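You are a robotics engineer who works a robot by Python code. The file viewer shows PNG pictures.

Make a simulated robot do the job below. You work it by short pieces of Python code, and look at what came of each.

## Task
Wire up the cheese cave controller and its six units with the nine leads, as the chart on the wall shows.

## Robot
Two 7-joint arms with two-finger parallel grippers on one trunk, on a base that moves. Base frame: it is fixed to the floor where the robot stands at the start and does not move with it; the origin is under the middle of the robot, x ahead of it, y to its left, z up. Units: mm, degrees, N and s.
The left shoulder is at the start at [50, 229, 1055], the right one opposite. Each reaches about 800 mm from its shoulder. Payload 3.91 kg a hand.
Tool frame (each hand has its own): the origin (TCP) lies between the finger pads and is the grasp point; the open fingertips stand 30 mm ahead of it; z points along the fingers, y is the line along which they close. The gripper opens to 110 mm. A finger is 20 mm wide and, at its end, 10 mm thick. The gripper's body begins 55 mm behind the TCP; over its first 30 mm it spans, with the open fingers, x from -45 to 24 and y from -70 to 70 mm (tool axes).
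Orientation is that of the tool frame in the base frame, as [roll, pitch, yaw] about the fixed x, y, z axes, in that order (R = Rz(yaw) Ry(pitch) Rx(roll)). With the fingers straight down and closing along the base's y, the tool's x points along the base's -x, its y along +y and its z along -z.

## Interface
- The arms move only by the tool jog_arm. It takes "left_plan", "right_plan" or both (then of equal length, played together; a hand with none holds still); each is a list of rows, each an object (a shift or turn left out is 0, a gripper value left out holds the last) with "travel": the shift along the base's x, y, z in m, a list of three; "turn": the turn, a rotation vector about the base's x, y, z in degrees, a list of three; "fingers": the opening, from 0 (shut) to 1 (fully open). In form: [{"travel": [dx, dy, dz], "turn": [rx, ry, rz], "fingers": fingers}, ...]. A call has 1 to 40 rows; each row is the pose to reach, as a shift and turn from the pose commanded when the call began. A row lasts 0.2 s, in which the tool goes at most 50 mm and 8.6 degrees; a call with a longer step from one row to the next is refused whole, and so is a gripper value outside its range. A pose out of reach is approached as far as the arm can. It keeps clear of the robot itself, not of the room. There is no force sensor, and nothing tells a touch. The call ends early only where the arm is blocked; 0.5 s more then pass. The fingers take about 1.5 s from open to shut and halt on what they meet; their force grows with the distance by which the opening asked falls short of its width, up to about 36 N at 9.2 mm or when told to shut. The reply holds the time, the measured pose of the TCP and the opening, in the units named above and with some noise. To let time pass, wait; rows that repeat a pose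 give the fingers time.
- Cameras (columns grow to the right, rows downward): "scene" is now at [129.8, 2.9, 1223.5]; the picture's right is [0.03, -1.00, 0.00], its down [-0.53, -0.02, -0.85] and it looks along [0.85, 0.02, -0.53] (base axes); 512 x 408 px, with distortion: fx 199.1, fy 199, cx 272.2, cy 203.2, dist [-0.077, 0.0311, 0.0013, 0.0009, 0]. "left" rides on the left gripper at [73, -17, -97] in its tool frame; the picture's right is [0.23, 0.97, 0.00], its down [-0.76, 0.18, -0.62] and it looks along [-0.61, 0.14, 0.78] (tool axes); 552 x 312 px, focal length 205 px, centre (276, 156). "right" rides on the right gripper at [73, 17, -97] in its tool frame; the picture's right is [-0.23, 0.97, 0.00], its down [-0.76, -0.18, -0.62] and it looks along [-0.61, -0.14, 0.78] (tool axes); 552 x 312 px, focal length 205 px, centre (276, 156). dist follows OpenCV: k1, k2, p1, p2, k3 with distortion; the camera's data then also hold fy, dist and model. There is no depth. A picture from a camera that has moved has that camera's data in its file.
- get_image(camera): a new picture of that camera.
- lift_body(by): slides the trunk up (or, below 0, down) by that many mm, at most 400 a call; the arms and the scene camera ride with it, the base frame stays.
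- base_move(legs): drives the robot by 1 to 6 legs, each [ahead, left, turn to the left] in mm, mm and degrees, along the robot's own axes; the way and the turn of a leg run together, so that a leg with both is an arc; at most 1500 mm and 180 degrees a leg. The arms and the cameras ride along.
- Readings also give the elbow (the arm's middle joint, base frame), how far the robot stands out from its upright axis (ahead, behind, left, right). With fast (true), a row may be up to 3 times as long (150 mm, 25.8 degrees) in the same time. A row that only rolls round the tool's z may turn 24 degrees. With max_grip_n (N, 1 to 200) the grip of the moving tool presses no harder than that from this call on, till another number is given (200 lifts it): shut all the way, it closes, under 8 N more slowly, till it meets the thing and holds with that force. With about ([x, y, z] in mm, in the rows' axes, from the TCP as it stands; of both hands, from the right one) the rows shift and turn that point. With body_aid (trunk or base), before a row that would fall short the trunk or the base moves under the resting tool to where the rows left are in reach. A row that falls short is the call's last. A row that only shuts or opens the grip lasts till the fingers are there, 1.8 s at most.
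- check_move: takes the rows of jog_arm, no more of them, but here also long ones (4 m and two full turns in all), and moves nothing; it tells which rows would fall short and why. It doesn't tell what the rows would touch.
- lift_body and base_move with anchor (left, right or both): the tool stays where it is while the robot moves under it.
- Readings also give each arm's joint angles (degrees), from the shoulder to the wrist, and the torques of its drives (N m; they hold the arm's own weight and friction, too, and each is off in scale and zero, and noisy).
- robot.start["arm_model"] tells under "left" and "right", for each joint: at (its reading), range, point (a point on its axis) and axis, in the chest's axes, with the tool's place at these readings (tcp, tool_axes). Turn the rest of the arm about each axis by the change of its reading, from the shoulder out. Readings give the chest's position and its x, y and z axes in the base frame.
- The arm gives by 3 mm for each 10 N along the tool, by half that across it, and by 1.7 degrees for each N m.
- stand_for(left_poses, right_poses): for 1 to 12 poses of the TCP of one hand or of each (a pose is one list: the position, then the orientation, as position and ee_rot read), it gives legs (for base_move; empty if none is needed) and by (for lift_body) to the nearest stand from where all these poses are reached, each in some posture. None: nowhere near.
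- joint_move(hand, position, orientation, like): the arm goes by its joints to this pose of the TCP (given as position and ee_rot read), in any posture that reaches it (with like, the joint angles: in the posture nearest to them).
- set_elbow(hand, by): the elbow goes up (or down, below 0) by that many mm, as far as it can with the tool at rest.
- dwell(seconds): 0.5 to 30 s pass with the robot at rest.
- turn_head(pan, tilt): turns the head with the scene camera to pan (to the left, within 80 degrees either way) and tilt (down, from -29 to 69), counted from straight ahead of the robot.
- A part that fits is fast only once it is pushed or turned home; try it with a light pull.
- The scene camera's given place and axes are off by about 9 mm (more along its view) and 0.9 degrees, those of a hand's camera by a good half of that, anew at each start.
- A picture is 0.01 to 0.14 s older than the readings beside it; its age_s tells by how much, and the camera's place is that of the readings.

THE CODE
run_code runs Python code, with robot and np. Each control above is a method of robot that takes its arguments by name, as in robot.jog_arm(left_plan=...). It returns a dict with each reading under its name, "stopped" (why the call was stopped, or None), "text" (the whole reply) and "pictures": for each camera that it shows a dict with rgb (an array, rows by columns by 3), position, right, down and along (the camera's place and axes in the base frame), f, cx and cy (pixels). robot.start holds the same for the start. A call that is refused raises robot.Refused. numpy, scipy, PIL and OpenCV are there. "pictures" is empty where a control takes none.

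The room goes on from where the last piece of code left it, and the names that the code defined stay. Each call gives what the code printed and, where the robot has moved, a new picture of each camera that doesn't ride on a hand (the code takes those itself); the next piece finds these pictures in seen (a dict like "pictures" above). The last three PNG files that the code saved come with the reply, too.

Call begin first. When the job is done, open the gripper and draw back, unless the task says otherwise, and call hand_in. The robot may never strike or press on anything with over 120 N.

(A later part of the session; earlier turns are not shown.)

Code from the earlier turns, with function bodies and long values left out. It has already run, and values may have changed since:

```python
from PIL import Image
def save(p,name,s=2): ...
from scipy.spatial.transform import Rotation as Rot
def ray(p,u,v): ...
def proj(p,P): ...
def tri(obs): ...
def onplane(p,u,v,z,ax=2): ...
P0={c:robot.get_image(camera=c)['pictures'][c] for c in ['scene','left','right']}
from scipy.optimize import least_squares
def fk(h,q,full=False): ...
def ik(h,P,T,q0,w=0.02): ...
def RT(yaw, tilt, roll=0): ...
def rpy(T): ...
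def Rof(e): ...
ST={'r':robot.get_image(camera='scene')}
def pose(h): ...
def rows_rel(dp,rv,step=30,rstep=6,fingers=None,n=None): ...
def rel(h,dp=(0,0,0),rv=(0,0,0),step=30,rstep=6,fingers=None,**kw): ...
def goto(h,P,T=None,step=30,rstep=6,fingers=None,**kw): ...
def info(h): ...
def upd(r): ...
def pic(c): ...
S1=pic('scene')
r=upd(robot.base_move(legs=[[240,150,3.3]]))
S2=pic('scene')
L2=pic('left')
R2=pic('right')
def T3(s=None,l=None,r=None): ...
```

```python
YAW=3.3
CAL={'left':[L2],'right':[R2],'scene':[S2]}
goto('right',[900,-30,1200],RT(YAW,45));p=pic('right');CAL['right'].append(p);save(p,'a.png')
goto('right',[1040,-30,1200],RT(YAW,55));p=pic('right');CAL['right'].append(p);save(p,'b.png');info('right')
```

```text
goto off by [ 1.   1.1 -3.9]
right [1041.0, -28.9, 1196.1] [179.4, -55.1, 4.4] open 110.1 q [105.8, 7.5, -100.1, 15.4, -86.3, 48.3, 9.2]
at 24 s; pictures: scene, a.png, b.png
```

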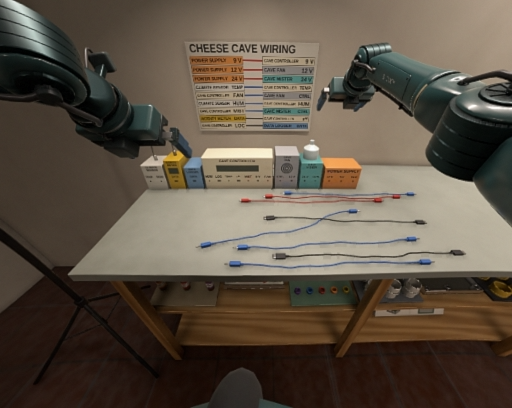

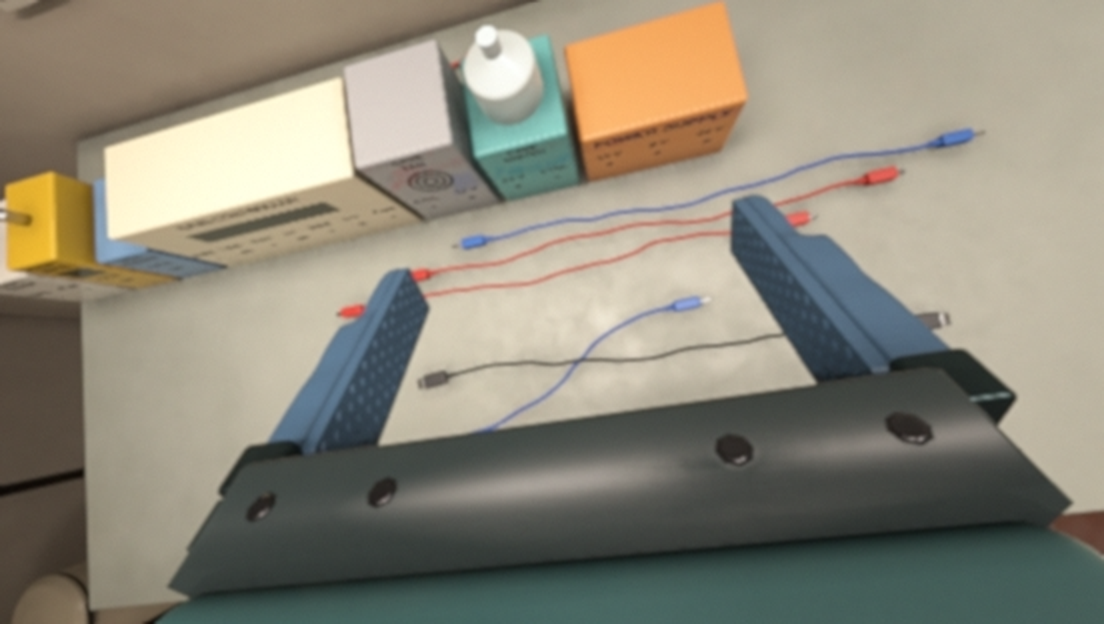

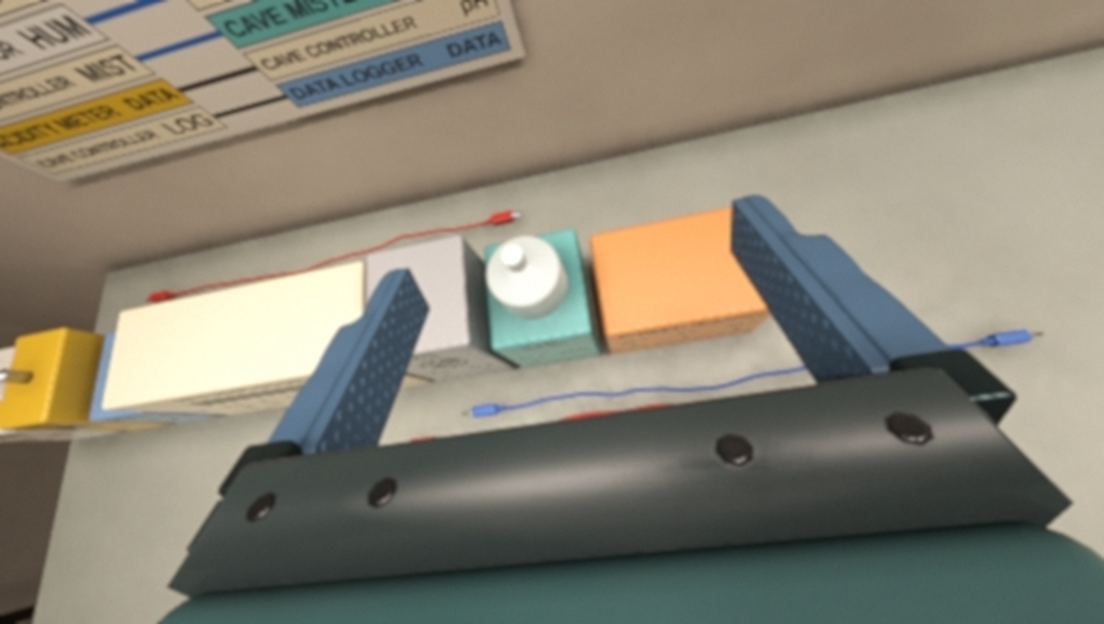

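```python
goto('right',[880,-30,1180],RT(YAW,55))
views=[([900,-60,1020],YAW,80),([900,120,1020],YAW,80),([900,60,1000],YAW+30,60)]
for i,(P,y,t) in enumerate(views):
    goto('right',P,RT(y,t));p=pic('right');CAL['right'].append(p);save(p,'abc'[i]+'.png',3);info('right')
```

```text
goto off by [-6.   7.7 44.2]
right [894.0, -52.3, 1064.2] [-179.2, -73.1, 2.8] open 110.1 q [87.1, 51.7, -91.5, 101.2, -163.2, 49.9, 80.1]
goto off by [  -6.9 -160.6   41.1]
right [893.1, -40.6, 1061.1] [-179.0, -73.2, 2.7] open 110.1 q [92.5, 49.6, -98.9, 100.8, -163.9, 50.1, 85.6]
right [903.5, 58.9, 1000.6] [179.4, -60.1, 33.6] open 110.1 q [102.5, 36.1, -119.4, 85.2, -129.2, 16.0, 57.7]
at 30 s; pictures: scene, a.png, b.png, c.png
```

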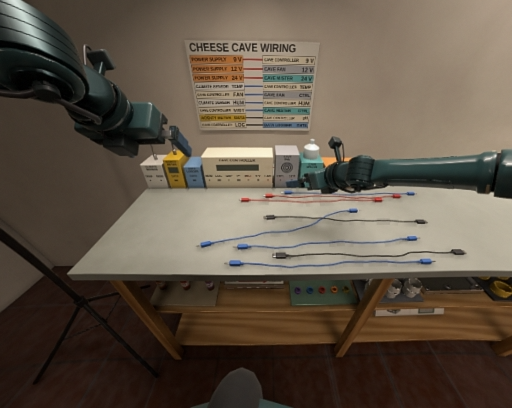

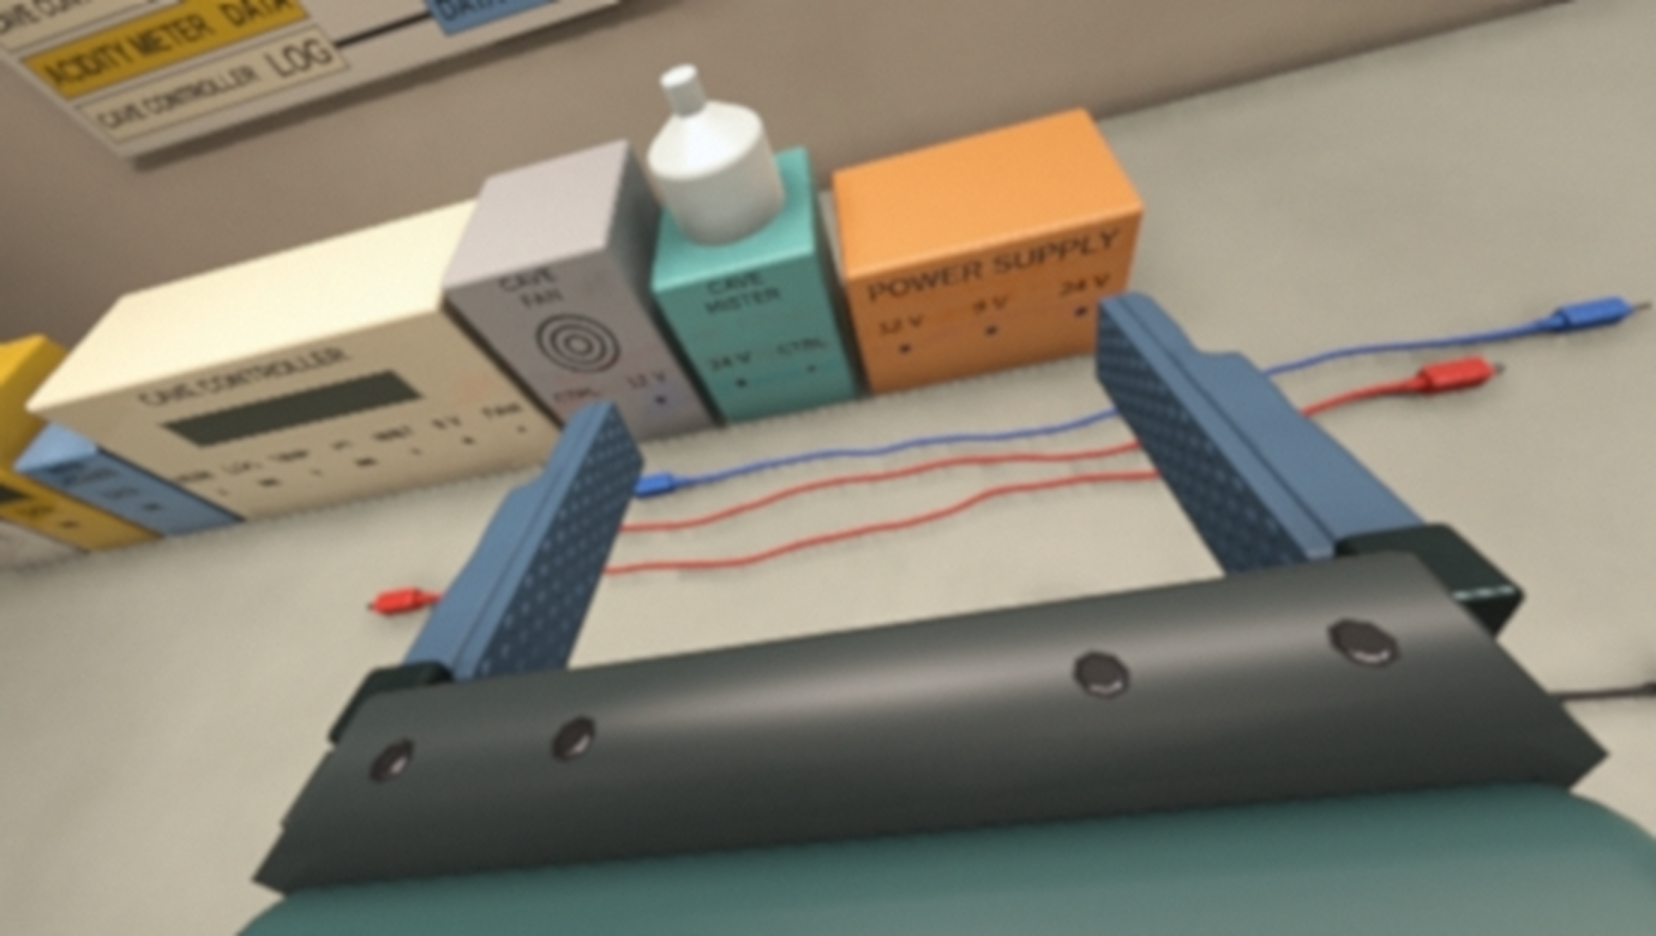

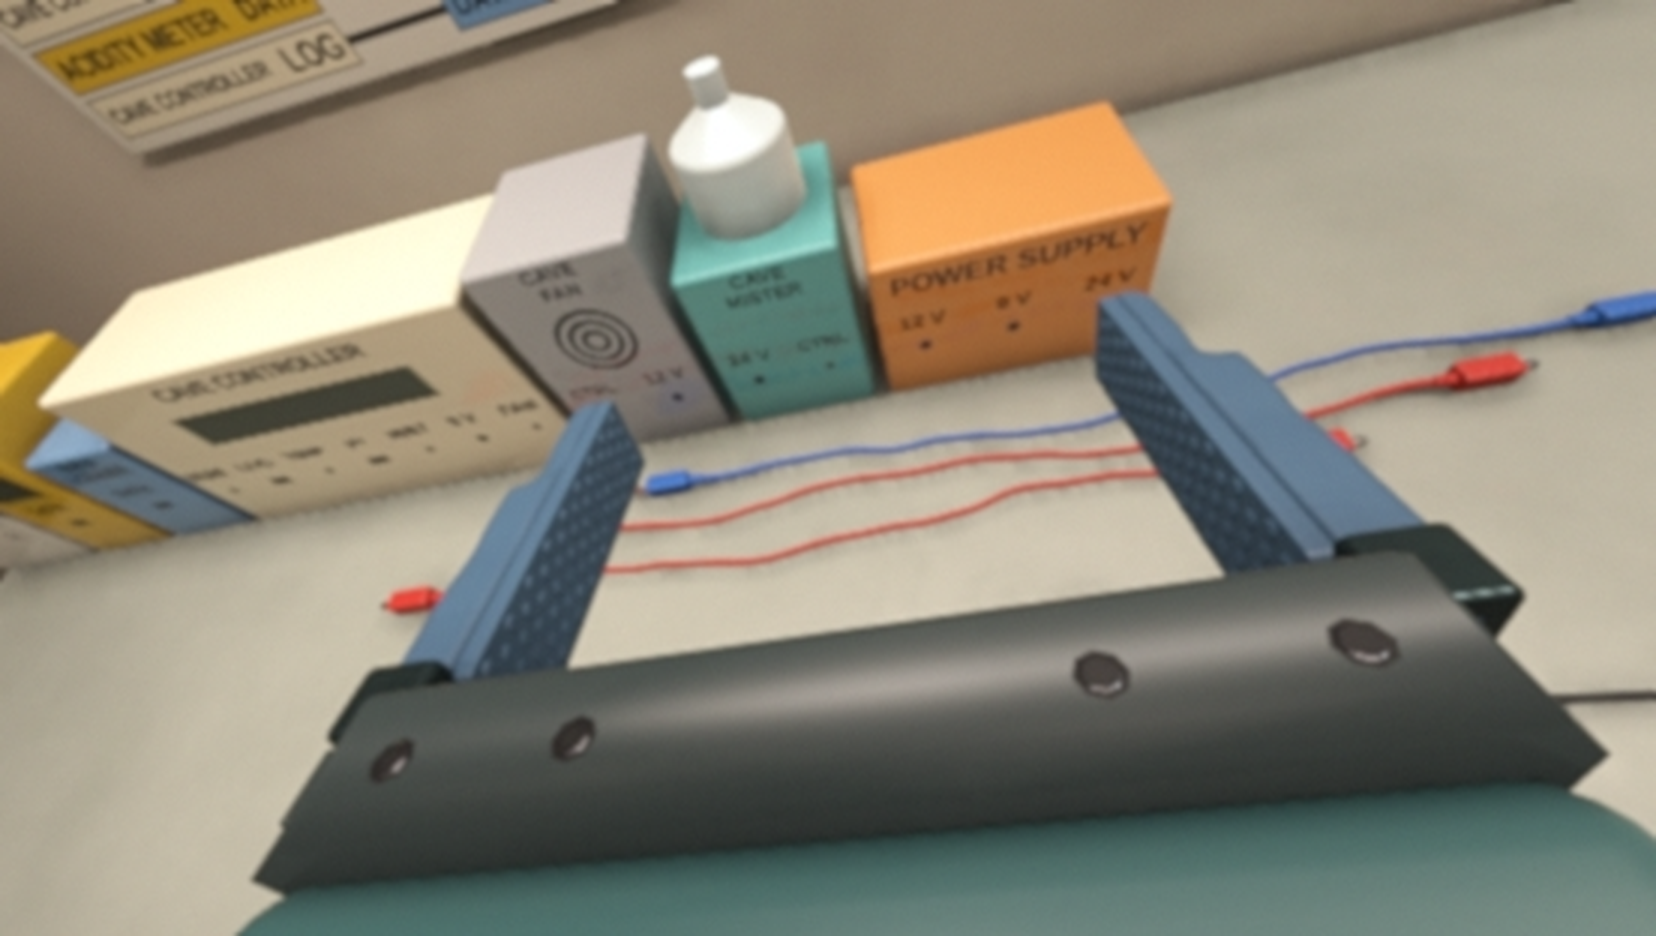

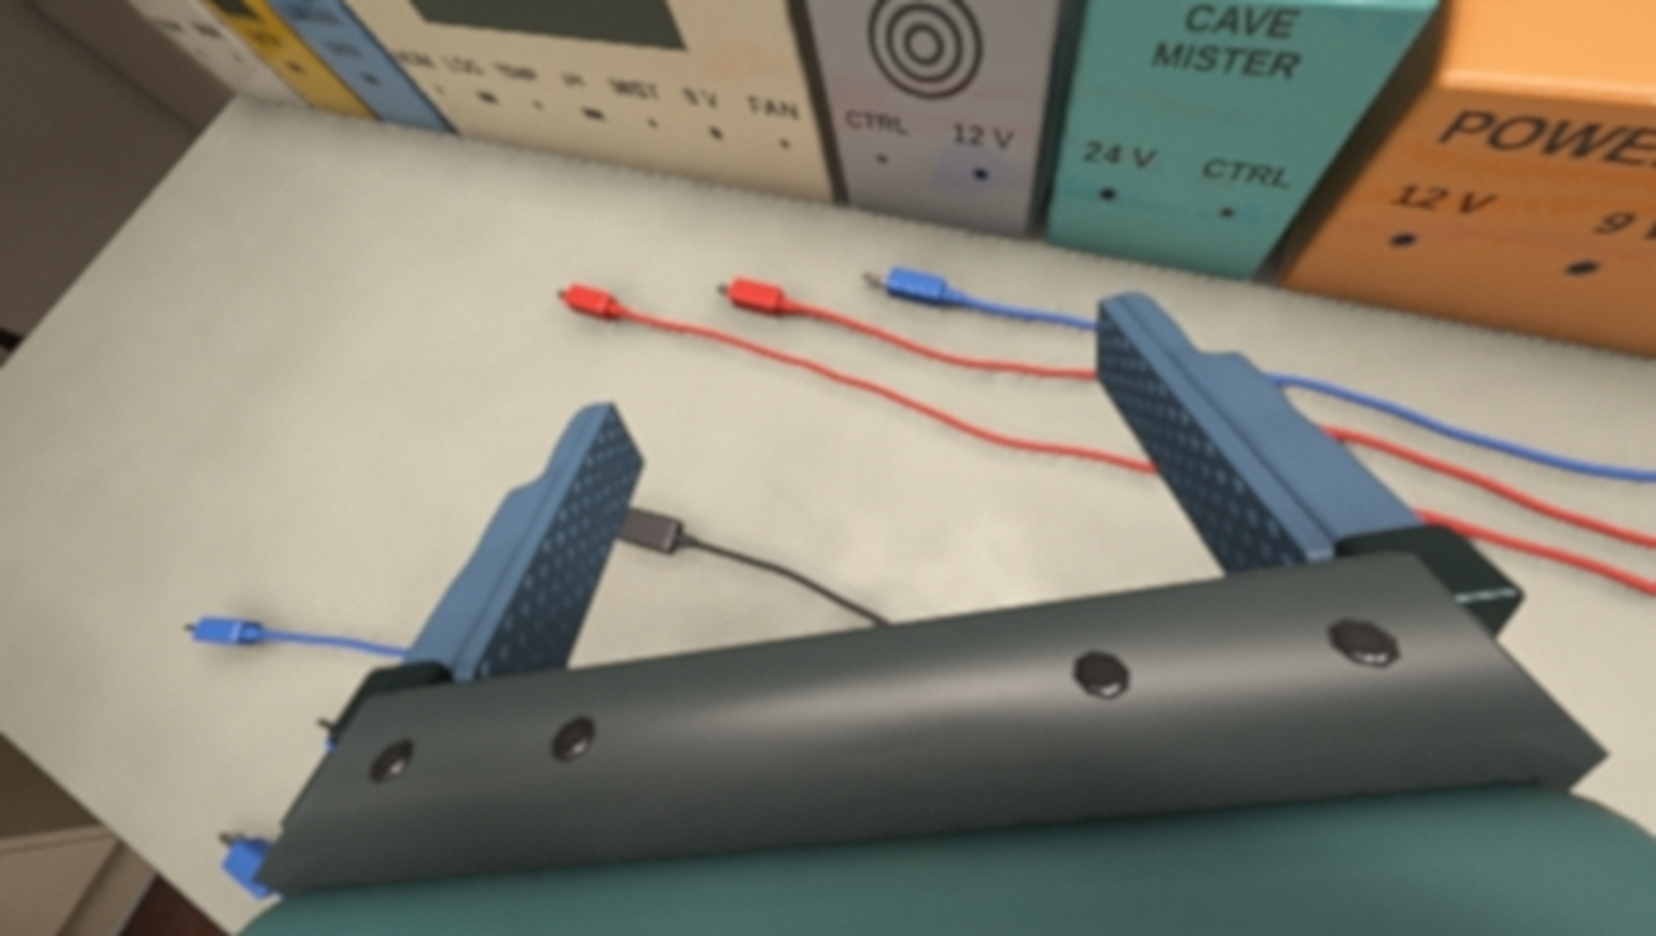

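```python
def goto(h,P,T=None,step=30,rstep=6,fingers=None,**kw):
    p,t=pose(h)
    rv=np.zeros(3) if T is None else Rot.from_matrix(T@t.T).as_rotvec(degrees=True)
    r=rel(h,np.array(P,float)-p,rv,step,rstep,fingers,**kw)
    p,t=pose(h)
    e=np.linalg.norm(p-P)
    if e>4:
        print('goto off by',p-P);print([l for l in r['text'].split('\n') if not l.startswith(('left_','right_','chest','head','stands','robot x','trunk','t:'))])
    return r
def mosaic(ps,name,cols=2,s=1.5):
    ims=[p['rgb'] if isinstance(p,dict) else p for p in ps]
    while len(ims)%cols: ims.append(np.zeros_like(ims[0]))
    M=np.vstack([np.hstack(ims[i:i+cols]) for i in range(0,len(ims),cols)])
    Image.fromarray(M).resize((int(M.shape[1]*s),int(M.shape[0]*s)),Image.LANCZOS).save(name)
views=[([940,60,1000],YAW+65,45),([940,-20,1000],YAW+10,55),([950,-100,1000],YAW-30,50),([900,-150,1010],YAW-60,35),([940,-60,1040],YAW,30),([950,150,1000],YAW+20,55)]
new=[]
for i,(P,y,t) in enumerate(views):
    goto('right',P,RT(y,t));upd(robot.dwell(seconds=0.5));p=pic('right');CAL['right'].append(p);new.append(p);info('right')
mosaic(new,'a.png')
```

```text
right [938.2, 60.4, 999.1] [-180.0, -45.0, 68.2] open 110.1 q [88.1, 19.3, -87.9, 34.2, -54.5, 62.5, -59.9]
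right [940.5, -20.4, 1001.7] [-179.9, -54.7, 13.4] open 110.1 q [104.1, 36.2, -120.5, 78.9, -123.6, 28.5, 62.2]
right [949.5, -97.9, 999.8] [180.0, -50.1, -26.6] open 110.1 q [101.8, 29.5, -117.7, 68.6, -124.7, 59.9, 86.0]
right [900.0, -152.3, 1008.4] [179.8, -34.8, -56.9] open 110.1 q [104.3, 29.4, -115.4, 60.6, -105.3, 80.7, 92.7]
right [940.2, -59.2, 1041.1] [-179.8, -30.5, 3.2] open 110.1 q [102.2, 30.5, -102.7, 58.1, -92.1, 63.0, 29.7]
right [948.5, 150.3, 998.4] [179.7, -54.7, 23.8] open 110.1 q [94.0, 16.5, -105.8, 64.3, -120.4, 33.5, 50.9]
at 46 s; pictures: scene, a.png
```

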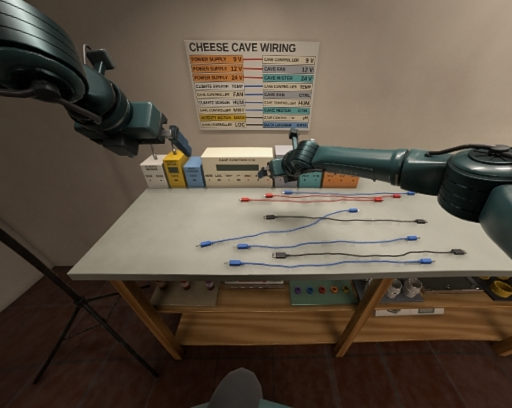

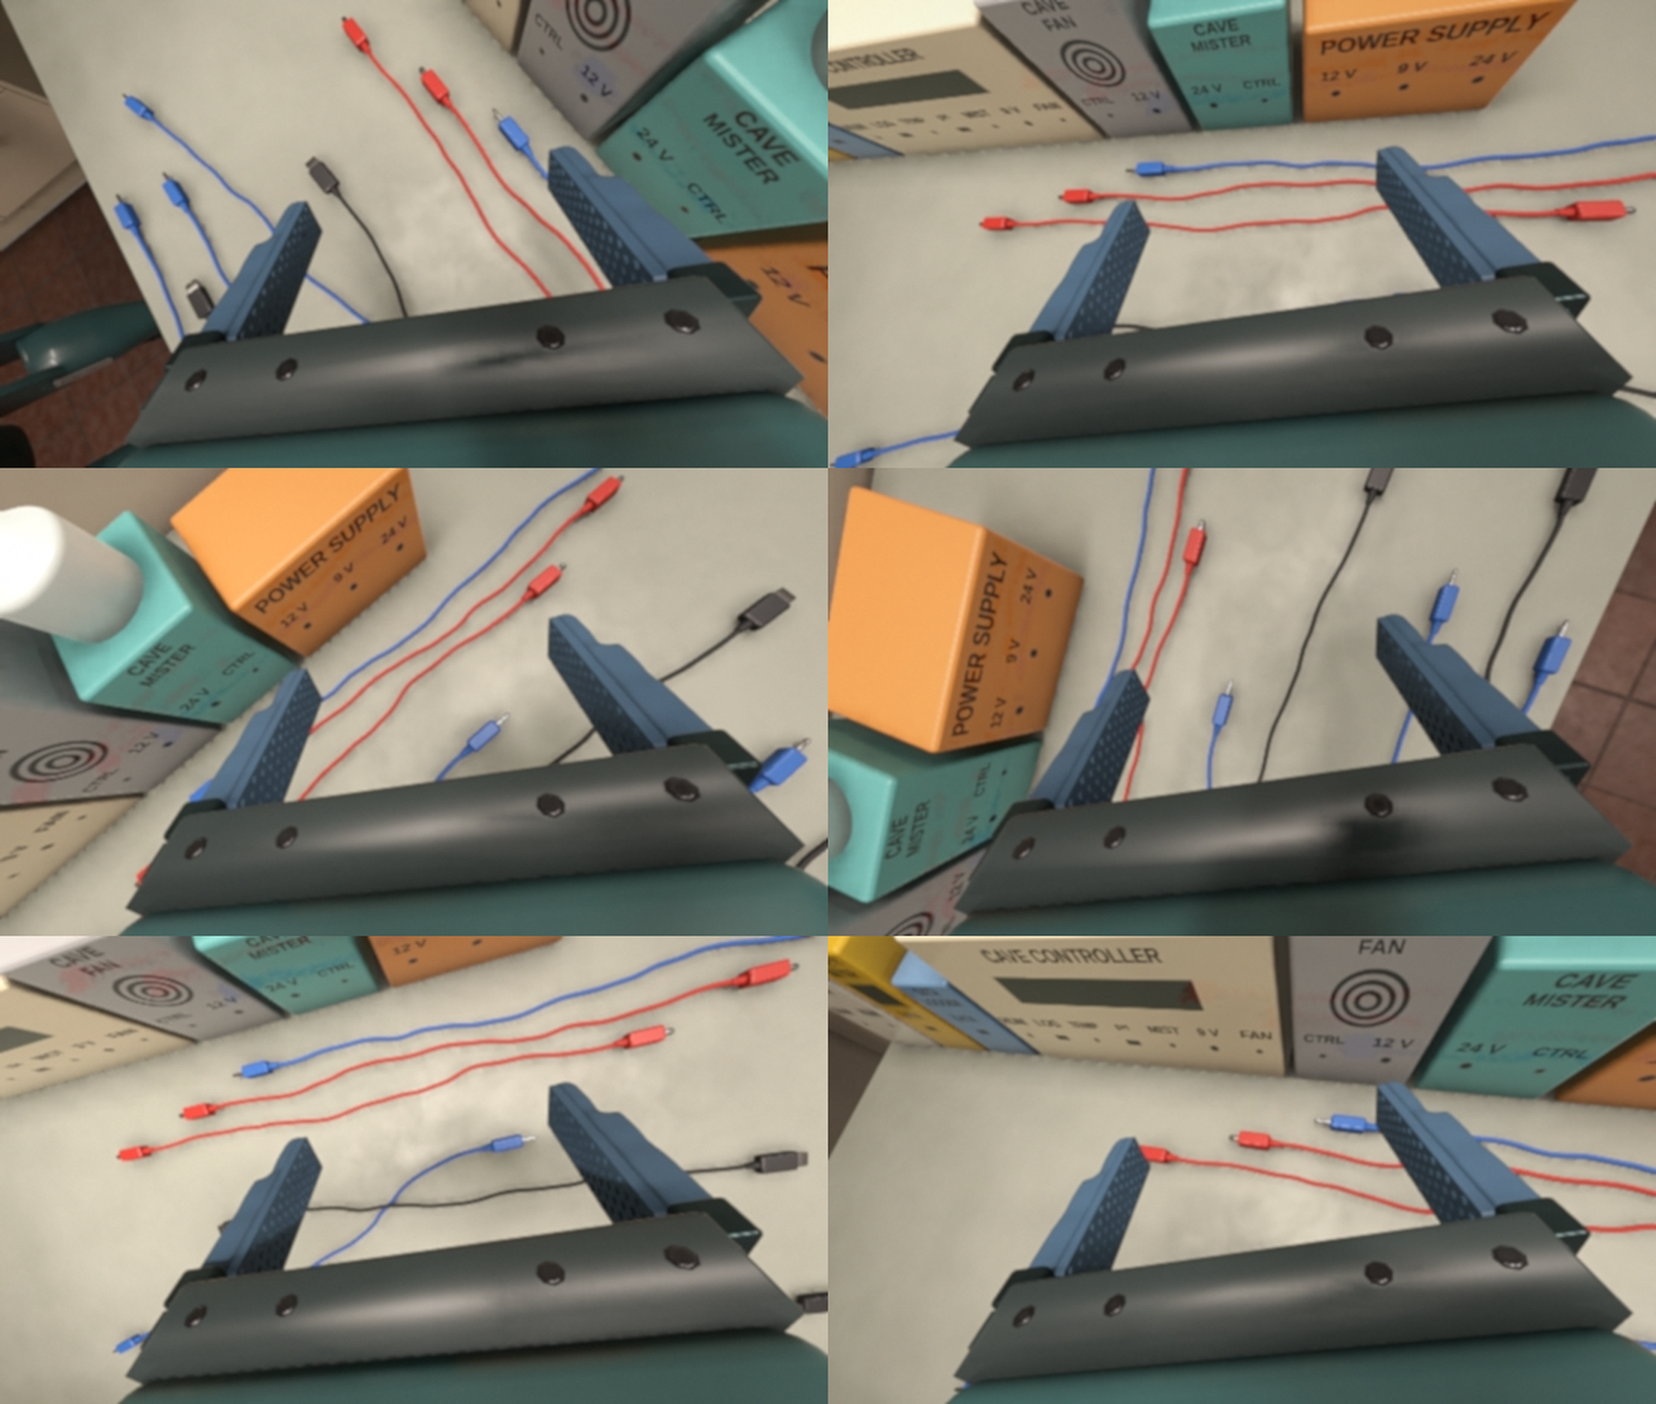

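```python
goto('right',[760,-150,1100],RT(YAW,45))
views=[([880,400,1060],YAW,60),([920,620,1000],YAW,58),([920,480,1000],YAW-15,58),([930,330,1000],YAW-10,58),([930,200,1000],YAW-25,55),([900,250,1000],YAW-65,45),([900,330,1010],YAW+40,40),([900,300,1040],YAW,25)]
new=[]
for i,(P,y,t) in enumerate(views):
    goto('left',P,RT(y,t));upd(robot.dwell(seconds=0.5));p=pic('left');CAL['left'].append(p);new.append(p);info('left')
mosaic(new[:4],'a.png');mosaic(new[4:],'b.png')
```

```text
left [880.0, 399.8, 1061.0] [-180.0, -59.9, 3.7] open 110.2 q [108.9, 40.0, -115.7, 93.5, -137.8, 47.9, 81.3]
left [921.8, 620.4, 1001.3] [180.0, -58.4, 2.9] open 110.2 q [101.6, 48.9, -122.6, 62.5, -97.6, 16.5, 29.4]
left [918.8, 478.4, 998.2] [-179.7, -57.6, -11.8] open 110.2 q [101.0, 44.6, -118.3, 74.5, -108.6, 18.2, 36.8]
left [929.3, 331.3, 1001.7] [180.0, -57.8, -7.1] open 110.2 q [96.2, 28.5, -108.9, 76.3, -135.4, 37.1, 69.2]
left [931.0, 201.2, 1000.1] [179.8, -55.4, -21.2] open 110.2 q [95.8, 13.4, -109.3, 65.8, -120.7, 30.9, 54.4]
left [897.3, 248.2, 998.4] [-180.0, -44.8, -61.6] open 110.2 q [87.4, 20.2, -87.8, 51.7, -64.0, 53.5, -43.0]
left [902.8, 331.4, 1010.5] [180.0, -39.8, 43.0] open 110.2 q [104.0, 5.6, -119.1, 54.0, -102.8, 74.6, 91.8]
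left [899.7, 298.5, 1038.5] [180.0, -25.3, 3.7] open 110.2 q [104.0, 13.1, -106.4, 54.6, -88.4, 68.3, 43.3]
at 69 s; pictures: scene, a.png, b.png
```

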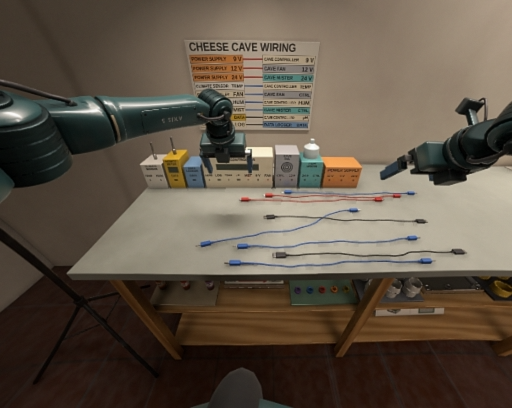

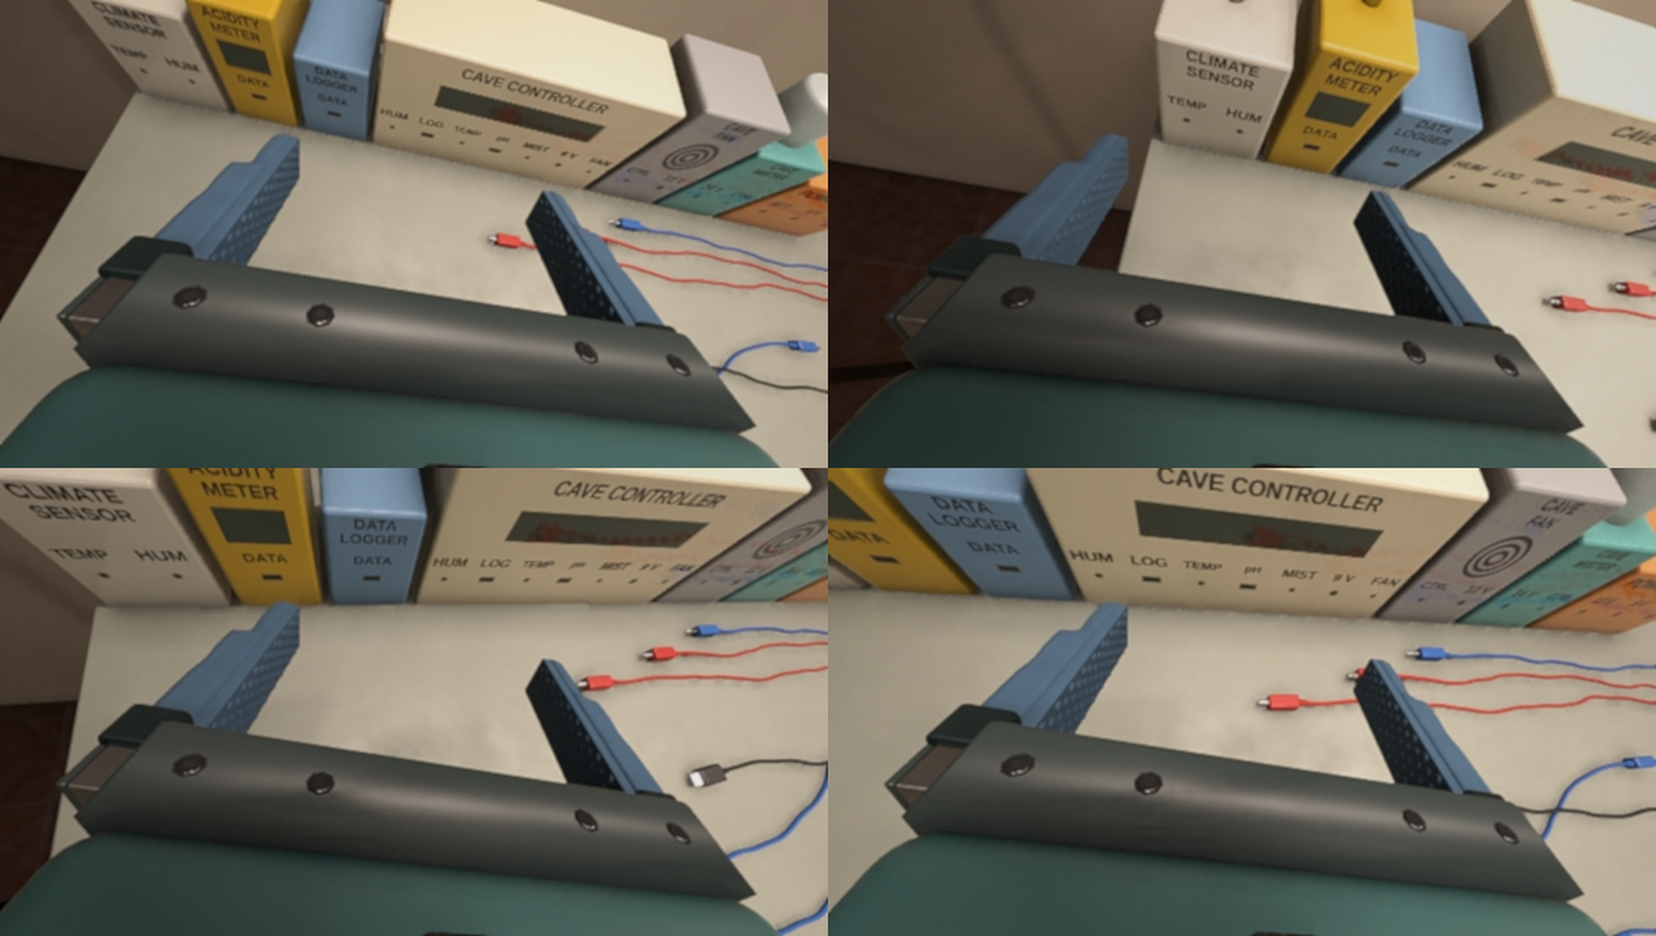

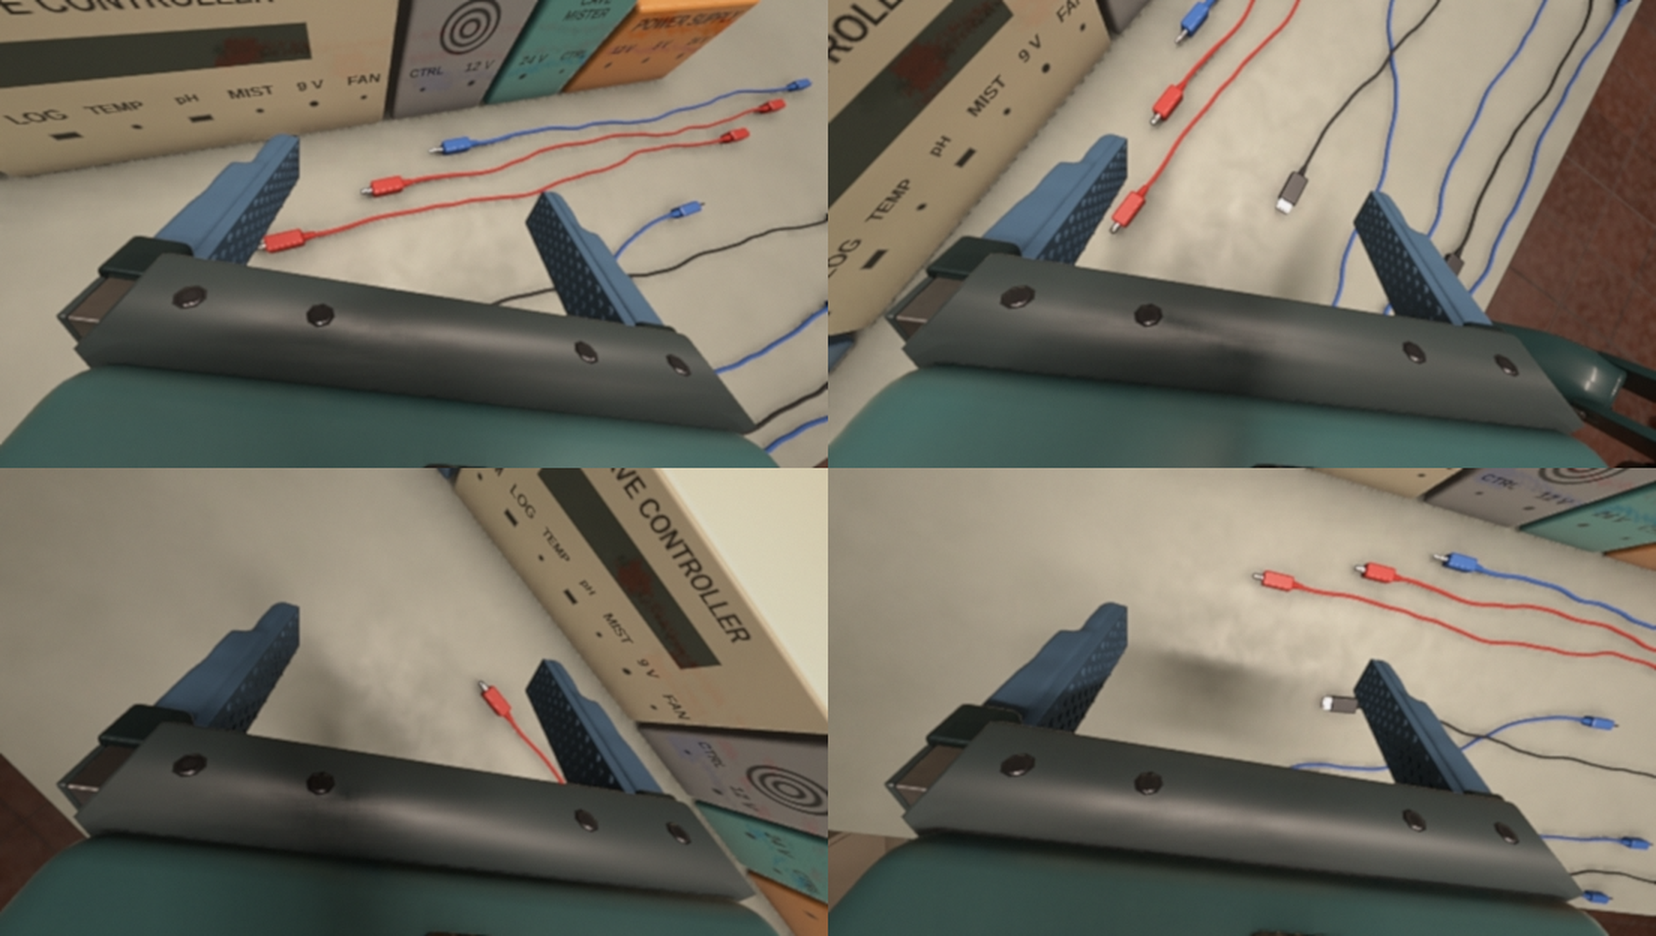

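```python
from scipy import ndimage as ndi
SN='sT sH aD lD cH cL cT cP cM c9 cF fC f12 m24 mC p12 p9 p24'.split()
def darkspot(p,u,v,rs=2.5,W=9):
    g=p['rgb'].astype(float).max(2)
    x0,y0=int(u),int(v)
    if x0<W or y0<4 or x0>=g.shape[1]-W or y0>=g.shape[0]-W: return None
    ya=max(0,y0-W);w=g[ya:y0+W+1,x0-W:x0+W+1]
    yy,xx=np.mgrid[ya:y0+W+1,x0-W:x0+W+1]+0.5
    bg=np.percentile(w,65);d=ndi.gaussian_filter(bg-w,0.5)
    m=np.hypot(xx-u,yy-v)<=rs
    i=np.unravel_index(np.argmax(np.where(m,d,-1e9)),d.shape);pk=d[i]
    if pk<0.12*bg: return None
    lab,_=ndi.label(d>0.4*pk);reg=lab==lab[i]
    if reg[0].any() or reg[-1].any() or reg[:,0].any() or reg[:,-1].any(): return None
    ww=np.where(reg,d-0.4*pk,0)
    return (ww*xx).sum()/ww.sum(),(ww*yy).sum()/ww.sum(),pk/bg,reg.sum()
seed={('left',1,1.5,0,0):dict(sT=(143,71),sH=(191,82),aD=(259,97),lD=(334,114),cH=(392,127),cL=(427,135),cT=(461,143),cP=(494,150),cM=(527,157),c9=(558,165),cF=(588,172),fC=(628,181),f12=(659,188)),
('left',2,1.5,828,0):dict(sT=(1186,120),sH=(1239,131),aD=(1311,147),lD=(1391,164),cH=(1452,177),cL=(1488,185),cT=(1524,193),cP=(1559,200)),
('left',3,1.5,0,468):dict(sT=(103,575),sH=(177,576),aD=(272,577),lD=(371,578),cH=(444,579),cL=(486,579),cT=(526,580),cP=(564,580),cM=(599,581),c9=(633,581)),
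('left',4,1.5,828,468):dict(aD=(886,560),lD=(1008,569),cH=(1098,575),cL=(1151,579),cT=(1201,583),cP=(1247,587),cM=(1291,590),c9=(1333,593),cF=(1371,596),fC=(1422,599),f12=(1459,603)),
('left',5,1.5,0,0):dict(cL=(65,135),cT=(137,127),cP=(201,118),cM=(260,111),c9=(314,104),cF=(363,97),fC=(423,89),f12=(468,83),m24=(522,76),mC=(561,71),p12=(609,64),p9=(645,60),p24=(678,55)),
('left',6,1.5,828,0):dict(cL=(874,260),cT=(921,206),cP=(965,157),cM=(1007,111),c9=(1046,68),cF=(1082,27)),
('left',7,1.5,0,468):dict(cH=(480,477),cL=(511,518),cT=(541,558),cP=(570,597),cM=(599,635),c9=(626,672),cF=(653,708)),
('right',3,3,0,0):dict(aD=(68,524),lD=(152,506),cH=(222,492),cL=(268,482),cT=(316,472),cP=(366,462),cM=(416,451),c9=(468,440),cF=(521,429),f12=(659,400),m24=(741,382),mC=(811,368),p12=(905,348),p9=(991,330),p24=(1081,311)),
('right',5,3,0,0):dict(aD=(295,67),lD=(371,79),cH=(439,90),cL=(487,97),cT=(538,105),cP=(594,114),cM=(652,123),c9=(715,133),cF=(784,144),fC=(881,159),f12=(980,174),m24=(1107,194),mC=(1226,212),p12=(1403,240),p9=(1582,267)),
('right',6,1.5,0,0):dict(fC=(541,51),f12=(584,98),m24=(637,156),mC=(684,209)),
('right',7,1.5,828,0):dict(cF=(1062,120),fC=(1109,115),f12=(1157,111),m24=(1213,105),mC=(1264,100),p12=(1335,93),p9=(1403,87),p24=(1478,80)),
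('right',8,1.5,0,468):dict(f12=(168,745),m24=(216,703),mC=(255,669),p12=(308,626),p9=(353,587),p24=(400,547),fC=(126,779),cF=(81,817)),
('right',9,1.5,828,468):dict(p24=(1048,593),p9=(1033,653),p12=(1020,710),mC=(1003,773),m24=(993,819)),
('right',11,1.5,828,936):dict(cM=(1171,1045),c9=(1214,1048),cF=(1259,1051),fC=(1323,1056),f12=(1386,1060),m24=(1466,1066),mC=(1539,1071))}
OBS=[]
for (h,i,s,ox,oy),d in seed.items():
    for n,(u,v) in d.items():
        u=(u-ox)/s;v=(v-oy)/s
        r=darkspot(CAL[h][i],u,v)
        if r and np.hypot(r[0]-u,r[1]-v)<1.5: OBS.append((h,i,n,r[0],r[1]))
print(len(OBS))
for h in ['left','right']:
  for p in CAL[h]:
    Rc=np.array([p['right'],p['down'],p['along']]).T
    print(h,p['T'].T@(p['position']-p['tcp']),rpy(p['T'].T@Rc))
```

```text
124
left [ 75.44 -17.57 -98.6 ] [-38.56  -0.08  76.86]
left [ 74.03 -18.   -96.01] [-38.54   0.03  76.91]
left [ 74.8  -17.49 -96.35] [-38.61  -0.01  76.92]
left [ 73.87 -17.46 -97.2 ] [-38.5    0.01  76.84]
left [ 74.59 -16.29 -96.05] [-38.49  -0.1   76.84]
left [ 74.13 -16.6  -97.23] [-38.51  -0.14  76.77]
left [ 74.56 -19.84 -97.61] [-38.62  -0.03  76.9 ]
left [ 72.53 -15.82 -97.98] [-38.6   -0.03  76.86]
left [ 74.53 -18.09 -97.95] [-38.38  -0.01  76.83]
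right [ 72.7   16.29 -96.18] [-38.41   0.02 103.02]
right [ 72.32  16.75 -97.79] [-38.57   0.01 103.02]
right [ 72.98  17.28 -98.48] [-38.47   0.12 103.08]
right [ 71.39  16.94 -98.95] [-38.56  -0.1  103.18]
right [ 73.28  17.37 -97.  ] [-38.59   0.03 103.04]
right [ 72.13  15.85 -97.28] [-38.56   0.09 103.07]
right [ 73.43  18.35 -96.41] [-38.49  -0.03 103.12]
right [ 71.96  17.15 -96.72] [-38.32  -0.11 103.03]
right [ 73.89  17.01 -97.62] [-38.36   0.04 103.15]
right [ 71.25  17.12 -97.78] [-38.52  -0.07 103.18]
right [ 73.08  16.42 -98.14] [-38.58   0.13 103.09]
right [ 73.65  16.64 -96.81] [-38.52  -0.06 103.03]
at 69 s; pictures: none, as the robot has not moved
```

```python
for k in range(4):
    p=pic('left');print(p['position'],p['along'].round(4).tolist())
for k in range(4):
    upd(robot.dwell(seconds=0.5));info('left');print(pic('left')['position'])
CX={'left':np.zeros(8),'right':np.zeros(8),'scene':np.zeros(8)}
def cor(p,c=None):
    c=CX[p['cam']] if c is None else c
    Rc=np.array([p['right'],p['down'],p['along']]).T
    U,_,Vt=np.linalg.svd(Rc);Rc=U@Vt
    q=dict(p);q['position']=p['position']+Rc@c[:3]
    Rn=Rc@Rot.from_rotvec(c[3:6],degrees=True).as_matrix()
    q['right'],q['down'],q['along']=Rn.T
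    q['f']=p['f']*(1+c[6]/100)
    if 'fy' in p:q['fy']=p['fy']*(1+c[6]/100)
    return q
X0={n:tri([(CAL[h][i],u,v) for h,i,m,u,v in OBS if m==n])[0] for n in SN}
def BA(OBS,X0,fitf=False):
    names=list(X0)
    def un(x):
        c={'left':np.r_[x[:7],0],'right':np.r_[x[7:14],0]}
        return c,dict(zip(names,x[14:].reshape(-1,3)))
    def f(x):
        c,X=un(x);cs={k:cor(CAL[k[0]][k[1]],c[k[0]]) for k in set(o[:2] for o in OBS)}
        r=[proj(cs[(h,i)],X[n])-(u,v) for h,i,n,u,v in OBS]
        pr=np.r_[x[:3]/20,x[7:10]/20,x[[6,13]]*(0.1 if fitf else 100)]
        return np.r_[np.ravel(r),pr]
    s=least_squares(f,np.r_[np.zeros(14),np.ravel([X0[n] for n in names])],loss='soft_l1',f_scale=0.5)
    c,X=un(s.x);res=s.fun[:2*len(OBS)].reshape(-1,2)
    return c,X,res
for ff in [False,True]:
    c,X,res=BA(OBS,X0,ff)
    print(c,res.std(0))
    for k in sorted(set(o[:2] for o in OBS)):
        m=[j for j,o in enumerate(OBS) if o[:2]==k];print(k,len(m),res[m].mean(0),res[m].std(0))
    for n in SN: print(n,X[n])
```

```text
[ 924.   318.2 1158.9] [-0.202, -0.1547, -0.9671]
[ 924.   318.2 1158.9] [-0.202, -0.1547, -0.9671]
[ 924.   318.2 1158.9] [-0.202, -0.1547, -0.9671]
[ 924.   318.2 1158.9] [-0.202, -0.1547, -0.9671]
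left [899.7, 298.6, 1038.7] [180.0, -25.3, 3.7] open 110.2 q [104.0, 13.2, -106.4, 54.6, -88.4, 68.3, 43.3]
[ 924.   318.3 1159.1]
left [899.7, 298.6, 1038.6] [180.0, -25.3, 3.7] open 110.2 q [104.0, 13.2, -106.4, 54.6, -88.4, 68.3, 43.3]
[ 924.   318.3 1159.1]
left [899.7, 298.5, 1038.6] [180.0, -25.3, 3.7] open 110.2 q [104.0, 13.1, -106.4, 54.6, -88.4, 68.3, 43.3]
[ 924.   318.2 1159. ]
left [899.7, 298.5, 1038.6] [180.0, -25.3, 3.7] open 110.2 q [104.0, 13.1, -106.4, 54.6, -88.4, 68.3, 43.3]
[ 924.   318.2 1159. ]
{'left': array([-4.95,  1.48,  4.19, -0.48, -0.05,  0.17,  0.  ,  0.  ]), 'right': array([-4.91, -0.29,  0.93,  0.36, -0.1 ,  0.05, -0.  ,  0.  ])} [0.52 0.46]
('left', 1) 13 [0.5  0.02] [0.45 0.12]
('left', 2) 8 [0.11 0.44] [0.14 0.11]
('left', 3) 10 [-0.39 -0.18] [0.24 0.05]
('left', 4) 9 [-0.42  0.2 ] [0.31 0.1 ]
('left', 5) 10 [-0.09 -0.18] [0.31 0.13]
('left', 6) 6 [0.2  0.16] [0.12 0.22]
('left', 7) 7 [ 0.07 -0.33] [0.22 0.21]
('right', 3) 14 [ 0.1  -0.22] [0.21 0.37]
('right', 5) 15 [ 0.1  -0.43] [0.22 0.29]
('right', 6) 4 [-0.46  0.67] [0.13 0.37]
('right', 7) 8 [-0.39  1.09] [0.21 0.34]
('right', 8) 8 [0.52 0.35] [0.55 0.23]
('right', 9) 5 [-1.28 -0.35] [0.48 0.22]
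('right', 11) 7 [ 0.57 -0.13] [0.24 0.19]
sT [1042.87  672.55  895.69]
sH [1045.17  628.04  896.31]
aD [1047.18  564.76  898.62]
lD [1051.98  489.4   898.76]
cH [1055.5   427.8   898.95]
cL [1058.    388.72  899.04]
cT [1060.07  349.7   899.3 ]
cP [1062.34  310.78  899.56]
cM [1064.55  271.91  899.89]
c9 [1066.85  233.    899.98]
cF [1070.28  193.84  898.83]
fC [1073.81  143.43  898.71]
f12 [1077.36   97.92  898.36]
m24 [1080.52   44.66  898.08]
mC [1083.08    0.37  898.26]
p12 [1085.6   -56.96  899.22]
p9 [1088.38 -107.02  899.49]
p24 [1089.32 -155.71  904.01]
{'left': array([-6.05,  2.36,  1.12, -0.26,  0.15,  0.23,  1.62,  0.  ]), 'right': array([-5.6 , -0.53,  2.68,  0.29,  0.05,  0.09, -0.6 ,  0.  ])} [0.51 0.46]
('left', 1) 13 [ 0.39 -0.  ] [0.41 0.13]
('left', 2) 8 [0.16 0.42] [0.24 0.12]
('left', 3) 10 [-0.3  -0.19] [0.14 0.04]
('left', 4) 9 [-0.45  0.2 ] [0.33 0.1 ]
('left', 5) 10 [-0.12 -0.16] [0.31 0.13]
('left', 6) 6 [0.26 0.15] [0.18 0.17]
('left', 7) 7 [ 0.1  -0.34] [0.18 0.32]
('right', 3) 14 [ 0.08 -0.19] [0.22 0.35]
('right', 5) 15 [ 0.07 -0.39] [0.23 0.26]
('right', 6) 4 [-0.36  0.64] [0.14 0.36]
('right', 7) 8 [-0.32  1.1 ] [0.18 0.32]
('right', 8) 8 [0.56 0.34] [0.59 0.2 ]
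('right', 9) 5 [-1.36 -0.42] [0.47 0.28]
('right', 11) 7 [ 0.6  -0.14] [0.27 0.17]
sT [1043.66  672.69  894.42]
sH [1045.93  628.04  895.06]
aD [1047.5   564.31  897.98]
lD [1052.26  489.25  898.14]
cH [1055.74  427.79  898.43]
cL [1058.17  388.68  898.52]
cT [1060.23  349.67  898.81]
cP [1062.48  310.76  899.08]
cM [1064.67  271.89  899.43]
c9 [1066.97  232.98  899.51]
cF [1070.52  193.81  898.22]
fC [1074.01  143.5   898.04]
f12 [1077.57   97.97  897.68]
m24 [1080.54   44.59  897.69]
mC [1083.05    0.28  897.93]
p12 [1085.54  -57.07  898.91]
p9 [1088.32 -107.21  899.16]
p24 [1088.92 -155.71  903.89]
at 71 s; pictures: scene
```

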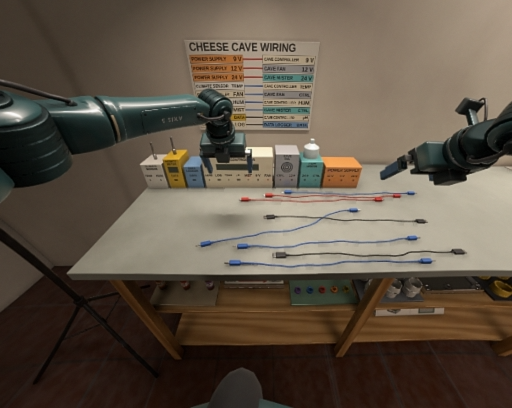

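```python
NOM={}
for h in ['left','right']:
    ps=CAL[h]
    NOM[h]=(np.mean([p['T'].T@(p['position']-p['tcp']) for p in ps],0),Rot.from_matrix([p['T'].T@np.array([p['right'],p['down'],p['along']]).T for p in ps]).mean().as_matrix())
print(NOM)
import copy
CAL0=CAL
def fromtcp(p,w=1.0):
    q=dict(p);t,R=NOM[p['cam']]
    q['position']=w*(p['tcp']+p['T']@t)+(1-w)*p['position']
    M=w*(p['T']@R)+(1-w)*np.array([p['right'],p['down'],p['along']]).T
    q['right'],q['down'],q['along']=M.T
    return q
for w in [1,0.5]:
    CAL={h:[fromtcp(p,w) for p in CAL0[h]] for h in ['left','right']}
    c,X,res=BA(OBS,X0,False)
    print(w,c,res.std(0))
    for k in sorted(set(o[:2] for o in OBS)):
        m=[j for j,o in enumerate(OBS) if o[:2]==k];print(k,len(m),res[m].mean(0),res[m].std(0))
    for n in SN: print(n,X[n])
CAL=CAL0
```

```text
{'left': (array([ 74.28, -17.46, -97.22]), array([[ 0.23, -0.76, -0.61],
       [ 0.97,  0.18,  0.14],
       [ 0.  , -0.62,  0.78]])), 'right': (array([ 72.67,  16.93, -97.43]), array([[-0.23, -0.76, -0.61],
       [ 0.97, -0.18, -0.14],
       [-0.  , -0.62,  0.78]]))}
1 {'left': array([-5.03,  4.97,  3.86, -0.14, -0.3 ,  0.05,  0.  ,  0.  ]), 'right': array([-4.37, -2.95,  0.6 , -0.26, -0.42, -0.28, -0.  ,  0.  ])} [0.39 0.42]
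('left', 1) 13 [ 0.31 -0.07] [0.33 0.11]
('left', 2) 8 [0.07 0.27] [0.07 0.11]
('left', 3) 10 [-0.4   0.16] [0.13 0.09]
('left', 4) 9 [ 0.06 -0.46] [0.14 0.14]
('left', 5) 10 [ 0.49 -0.29] [0.44 0.48]
('left', 6) 6 [-0.31  0.06] [0.34 0.1 ]
('left', 7) 7 [-0.2   0.21] [0.11 0.37]
('right', 3) 14 [-0.07  0.19] [0.23 0.19]
('right', 5) 15 [-0.01 -0.06] [0.21 0.29]
('right', 6) 4 [ 0.17 -0.46] [0.07 0.1 ]
('right', 7) 8 [-0.56  0.62] [0.1  0.17]
('right', 8) 8 [ 0.51 -0.9 ] [0.15 0.3 ]
('right', 9) 5 [-0.1   0.37] [0.37 0.05]
('right', 11) 7 [ 0.1  -0.13] [0.31 0.07]
sT [1038.71  673.33  897.74]
sH [1041.39  629.17  897.93]
aD [1044.13  566.22  899.11]
lD [1049.04  491.28  899.08]
cH [1053.13  429.87  899.35]
cL [1055.81  390.65  898.85]
cT [1058.16  351.76  899.17]
cP [1060.7   312.73  899.19]
cM [1063.28  273.57  899.15]
c9 [1065.81  234.51  899.15]
cF [1068.27  195.55  899.34]
fC [1071.74  145.    899.09]
f12 [1075.11   98.93  899.33]
m24 [1079.32   46.03  898.66]
mC [1082.4     1.82  898.56]
p12 [1086.55  -55.43  898.97]
p9 [1089.79 -105.52  899.11]
p24 [1092.42 -155.52  900.39]
0.5 {'left': array([-4.99,  3.19,  4.17, -0.33, -0.19,  0.09,  0.  ,  0.  ]), 'right': array([-4.57, -1.68,  0.98,  0.03, -0.28, -0.12, -0.  ,  0.  ])} [0.37 0.31]
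('left', 1) 13 [ 0.41 -0.03] [0.32 0.1 ]
('left', 2) 8 [0.1  0.41] [0.1  0.09]
('left', 3) 10 [-0.39  0.01] [0.19 0.04]
('left', 4) 9 [-0.2  -0.13] [0.2  0.09]
('left', 5) 10 [ 0.18 -0.19] [0.28 0.13]
('left', 6) 6 [-0.03  0.14] [0.2  0.15]
('left', 7) 7 [-0.07 -0.13] [0.07 0.25]
('right', 3) 14 [0.05 0.05] [0.2  0.15]
('right', 5) 15 [ 0.04 -0.23] [0.18 0.07]
('right', 6) 4 [-0.16  0.06] [0.06 0.14]
('right', 7) 8 [-0.52  0.96] [0.14 0.13]
('right', 8) 8 [ 0.58 -0.14] [0.36 0.11]
('right', 9) 5 [-0.46  0.06] [0.22 0.08]
('right', 11) 7 [ 0.33 -0.1 ] [0.16 0.06]
sT [1040.74  673.01  896.52]
sH [1043.26  628.68  896.9 ]
aD [1045.54  565.56  898.76]
lD [1050.47  490.38  898.74]
cH [1054.27  428.94  898.96]
cL [1056.87  389.8   898.77]
cT [1059.06  350.84  899.06]
cP [1061.49  311.87  899.2 ]
cM [1063.89  272.87  899.36]
c9 [1066.32  233.89  899.39]
cF [1069.21  194.83  898.98]
fC [1072.75  144.42  898.74]
f12 [1076.11   98.47  898.73]
m24 [1079.84   45.38  898.11]
mC [1082.67    1.14  898.13]
p12 [1085.98  -56.07  898.81]
p9 [1088.99 -106.13  899.01]
p24 [1091.   -155.68  901.3 ]
at 71 s; pictures: none, as the robot has not moved
```

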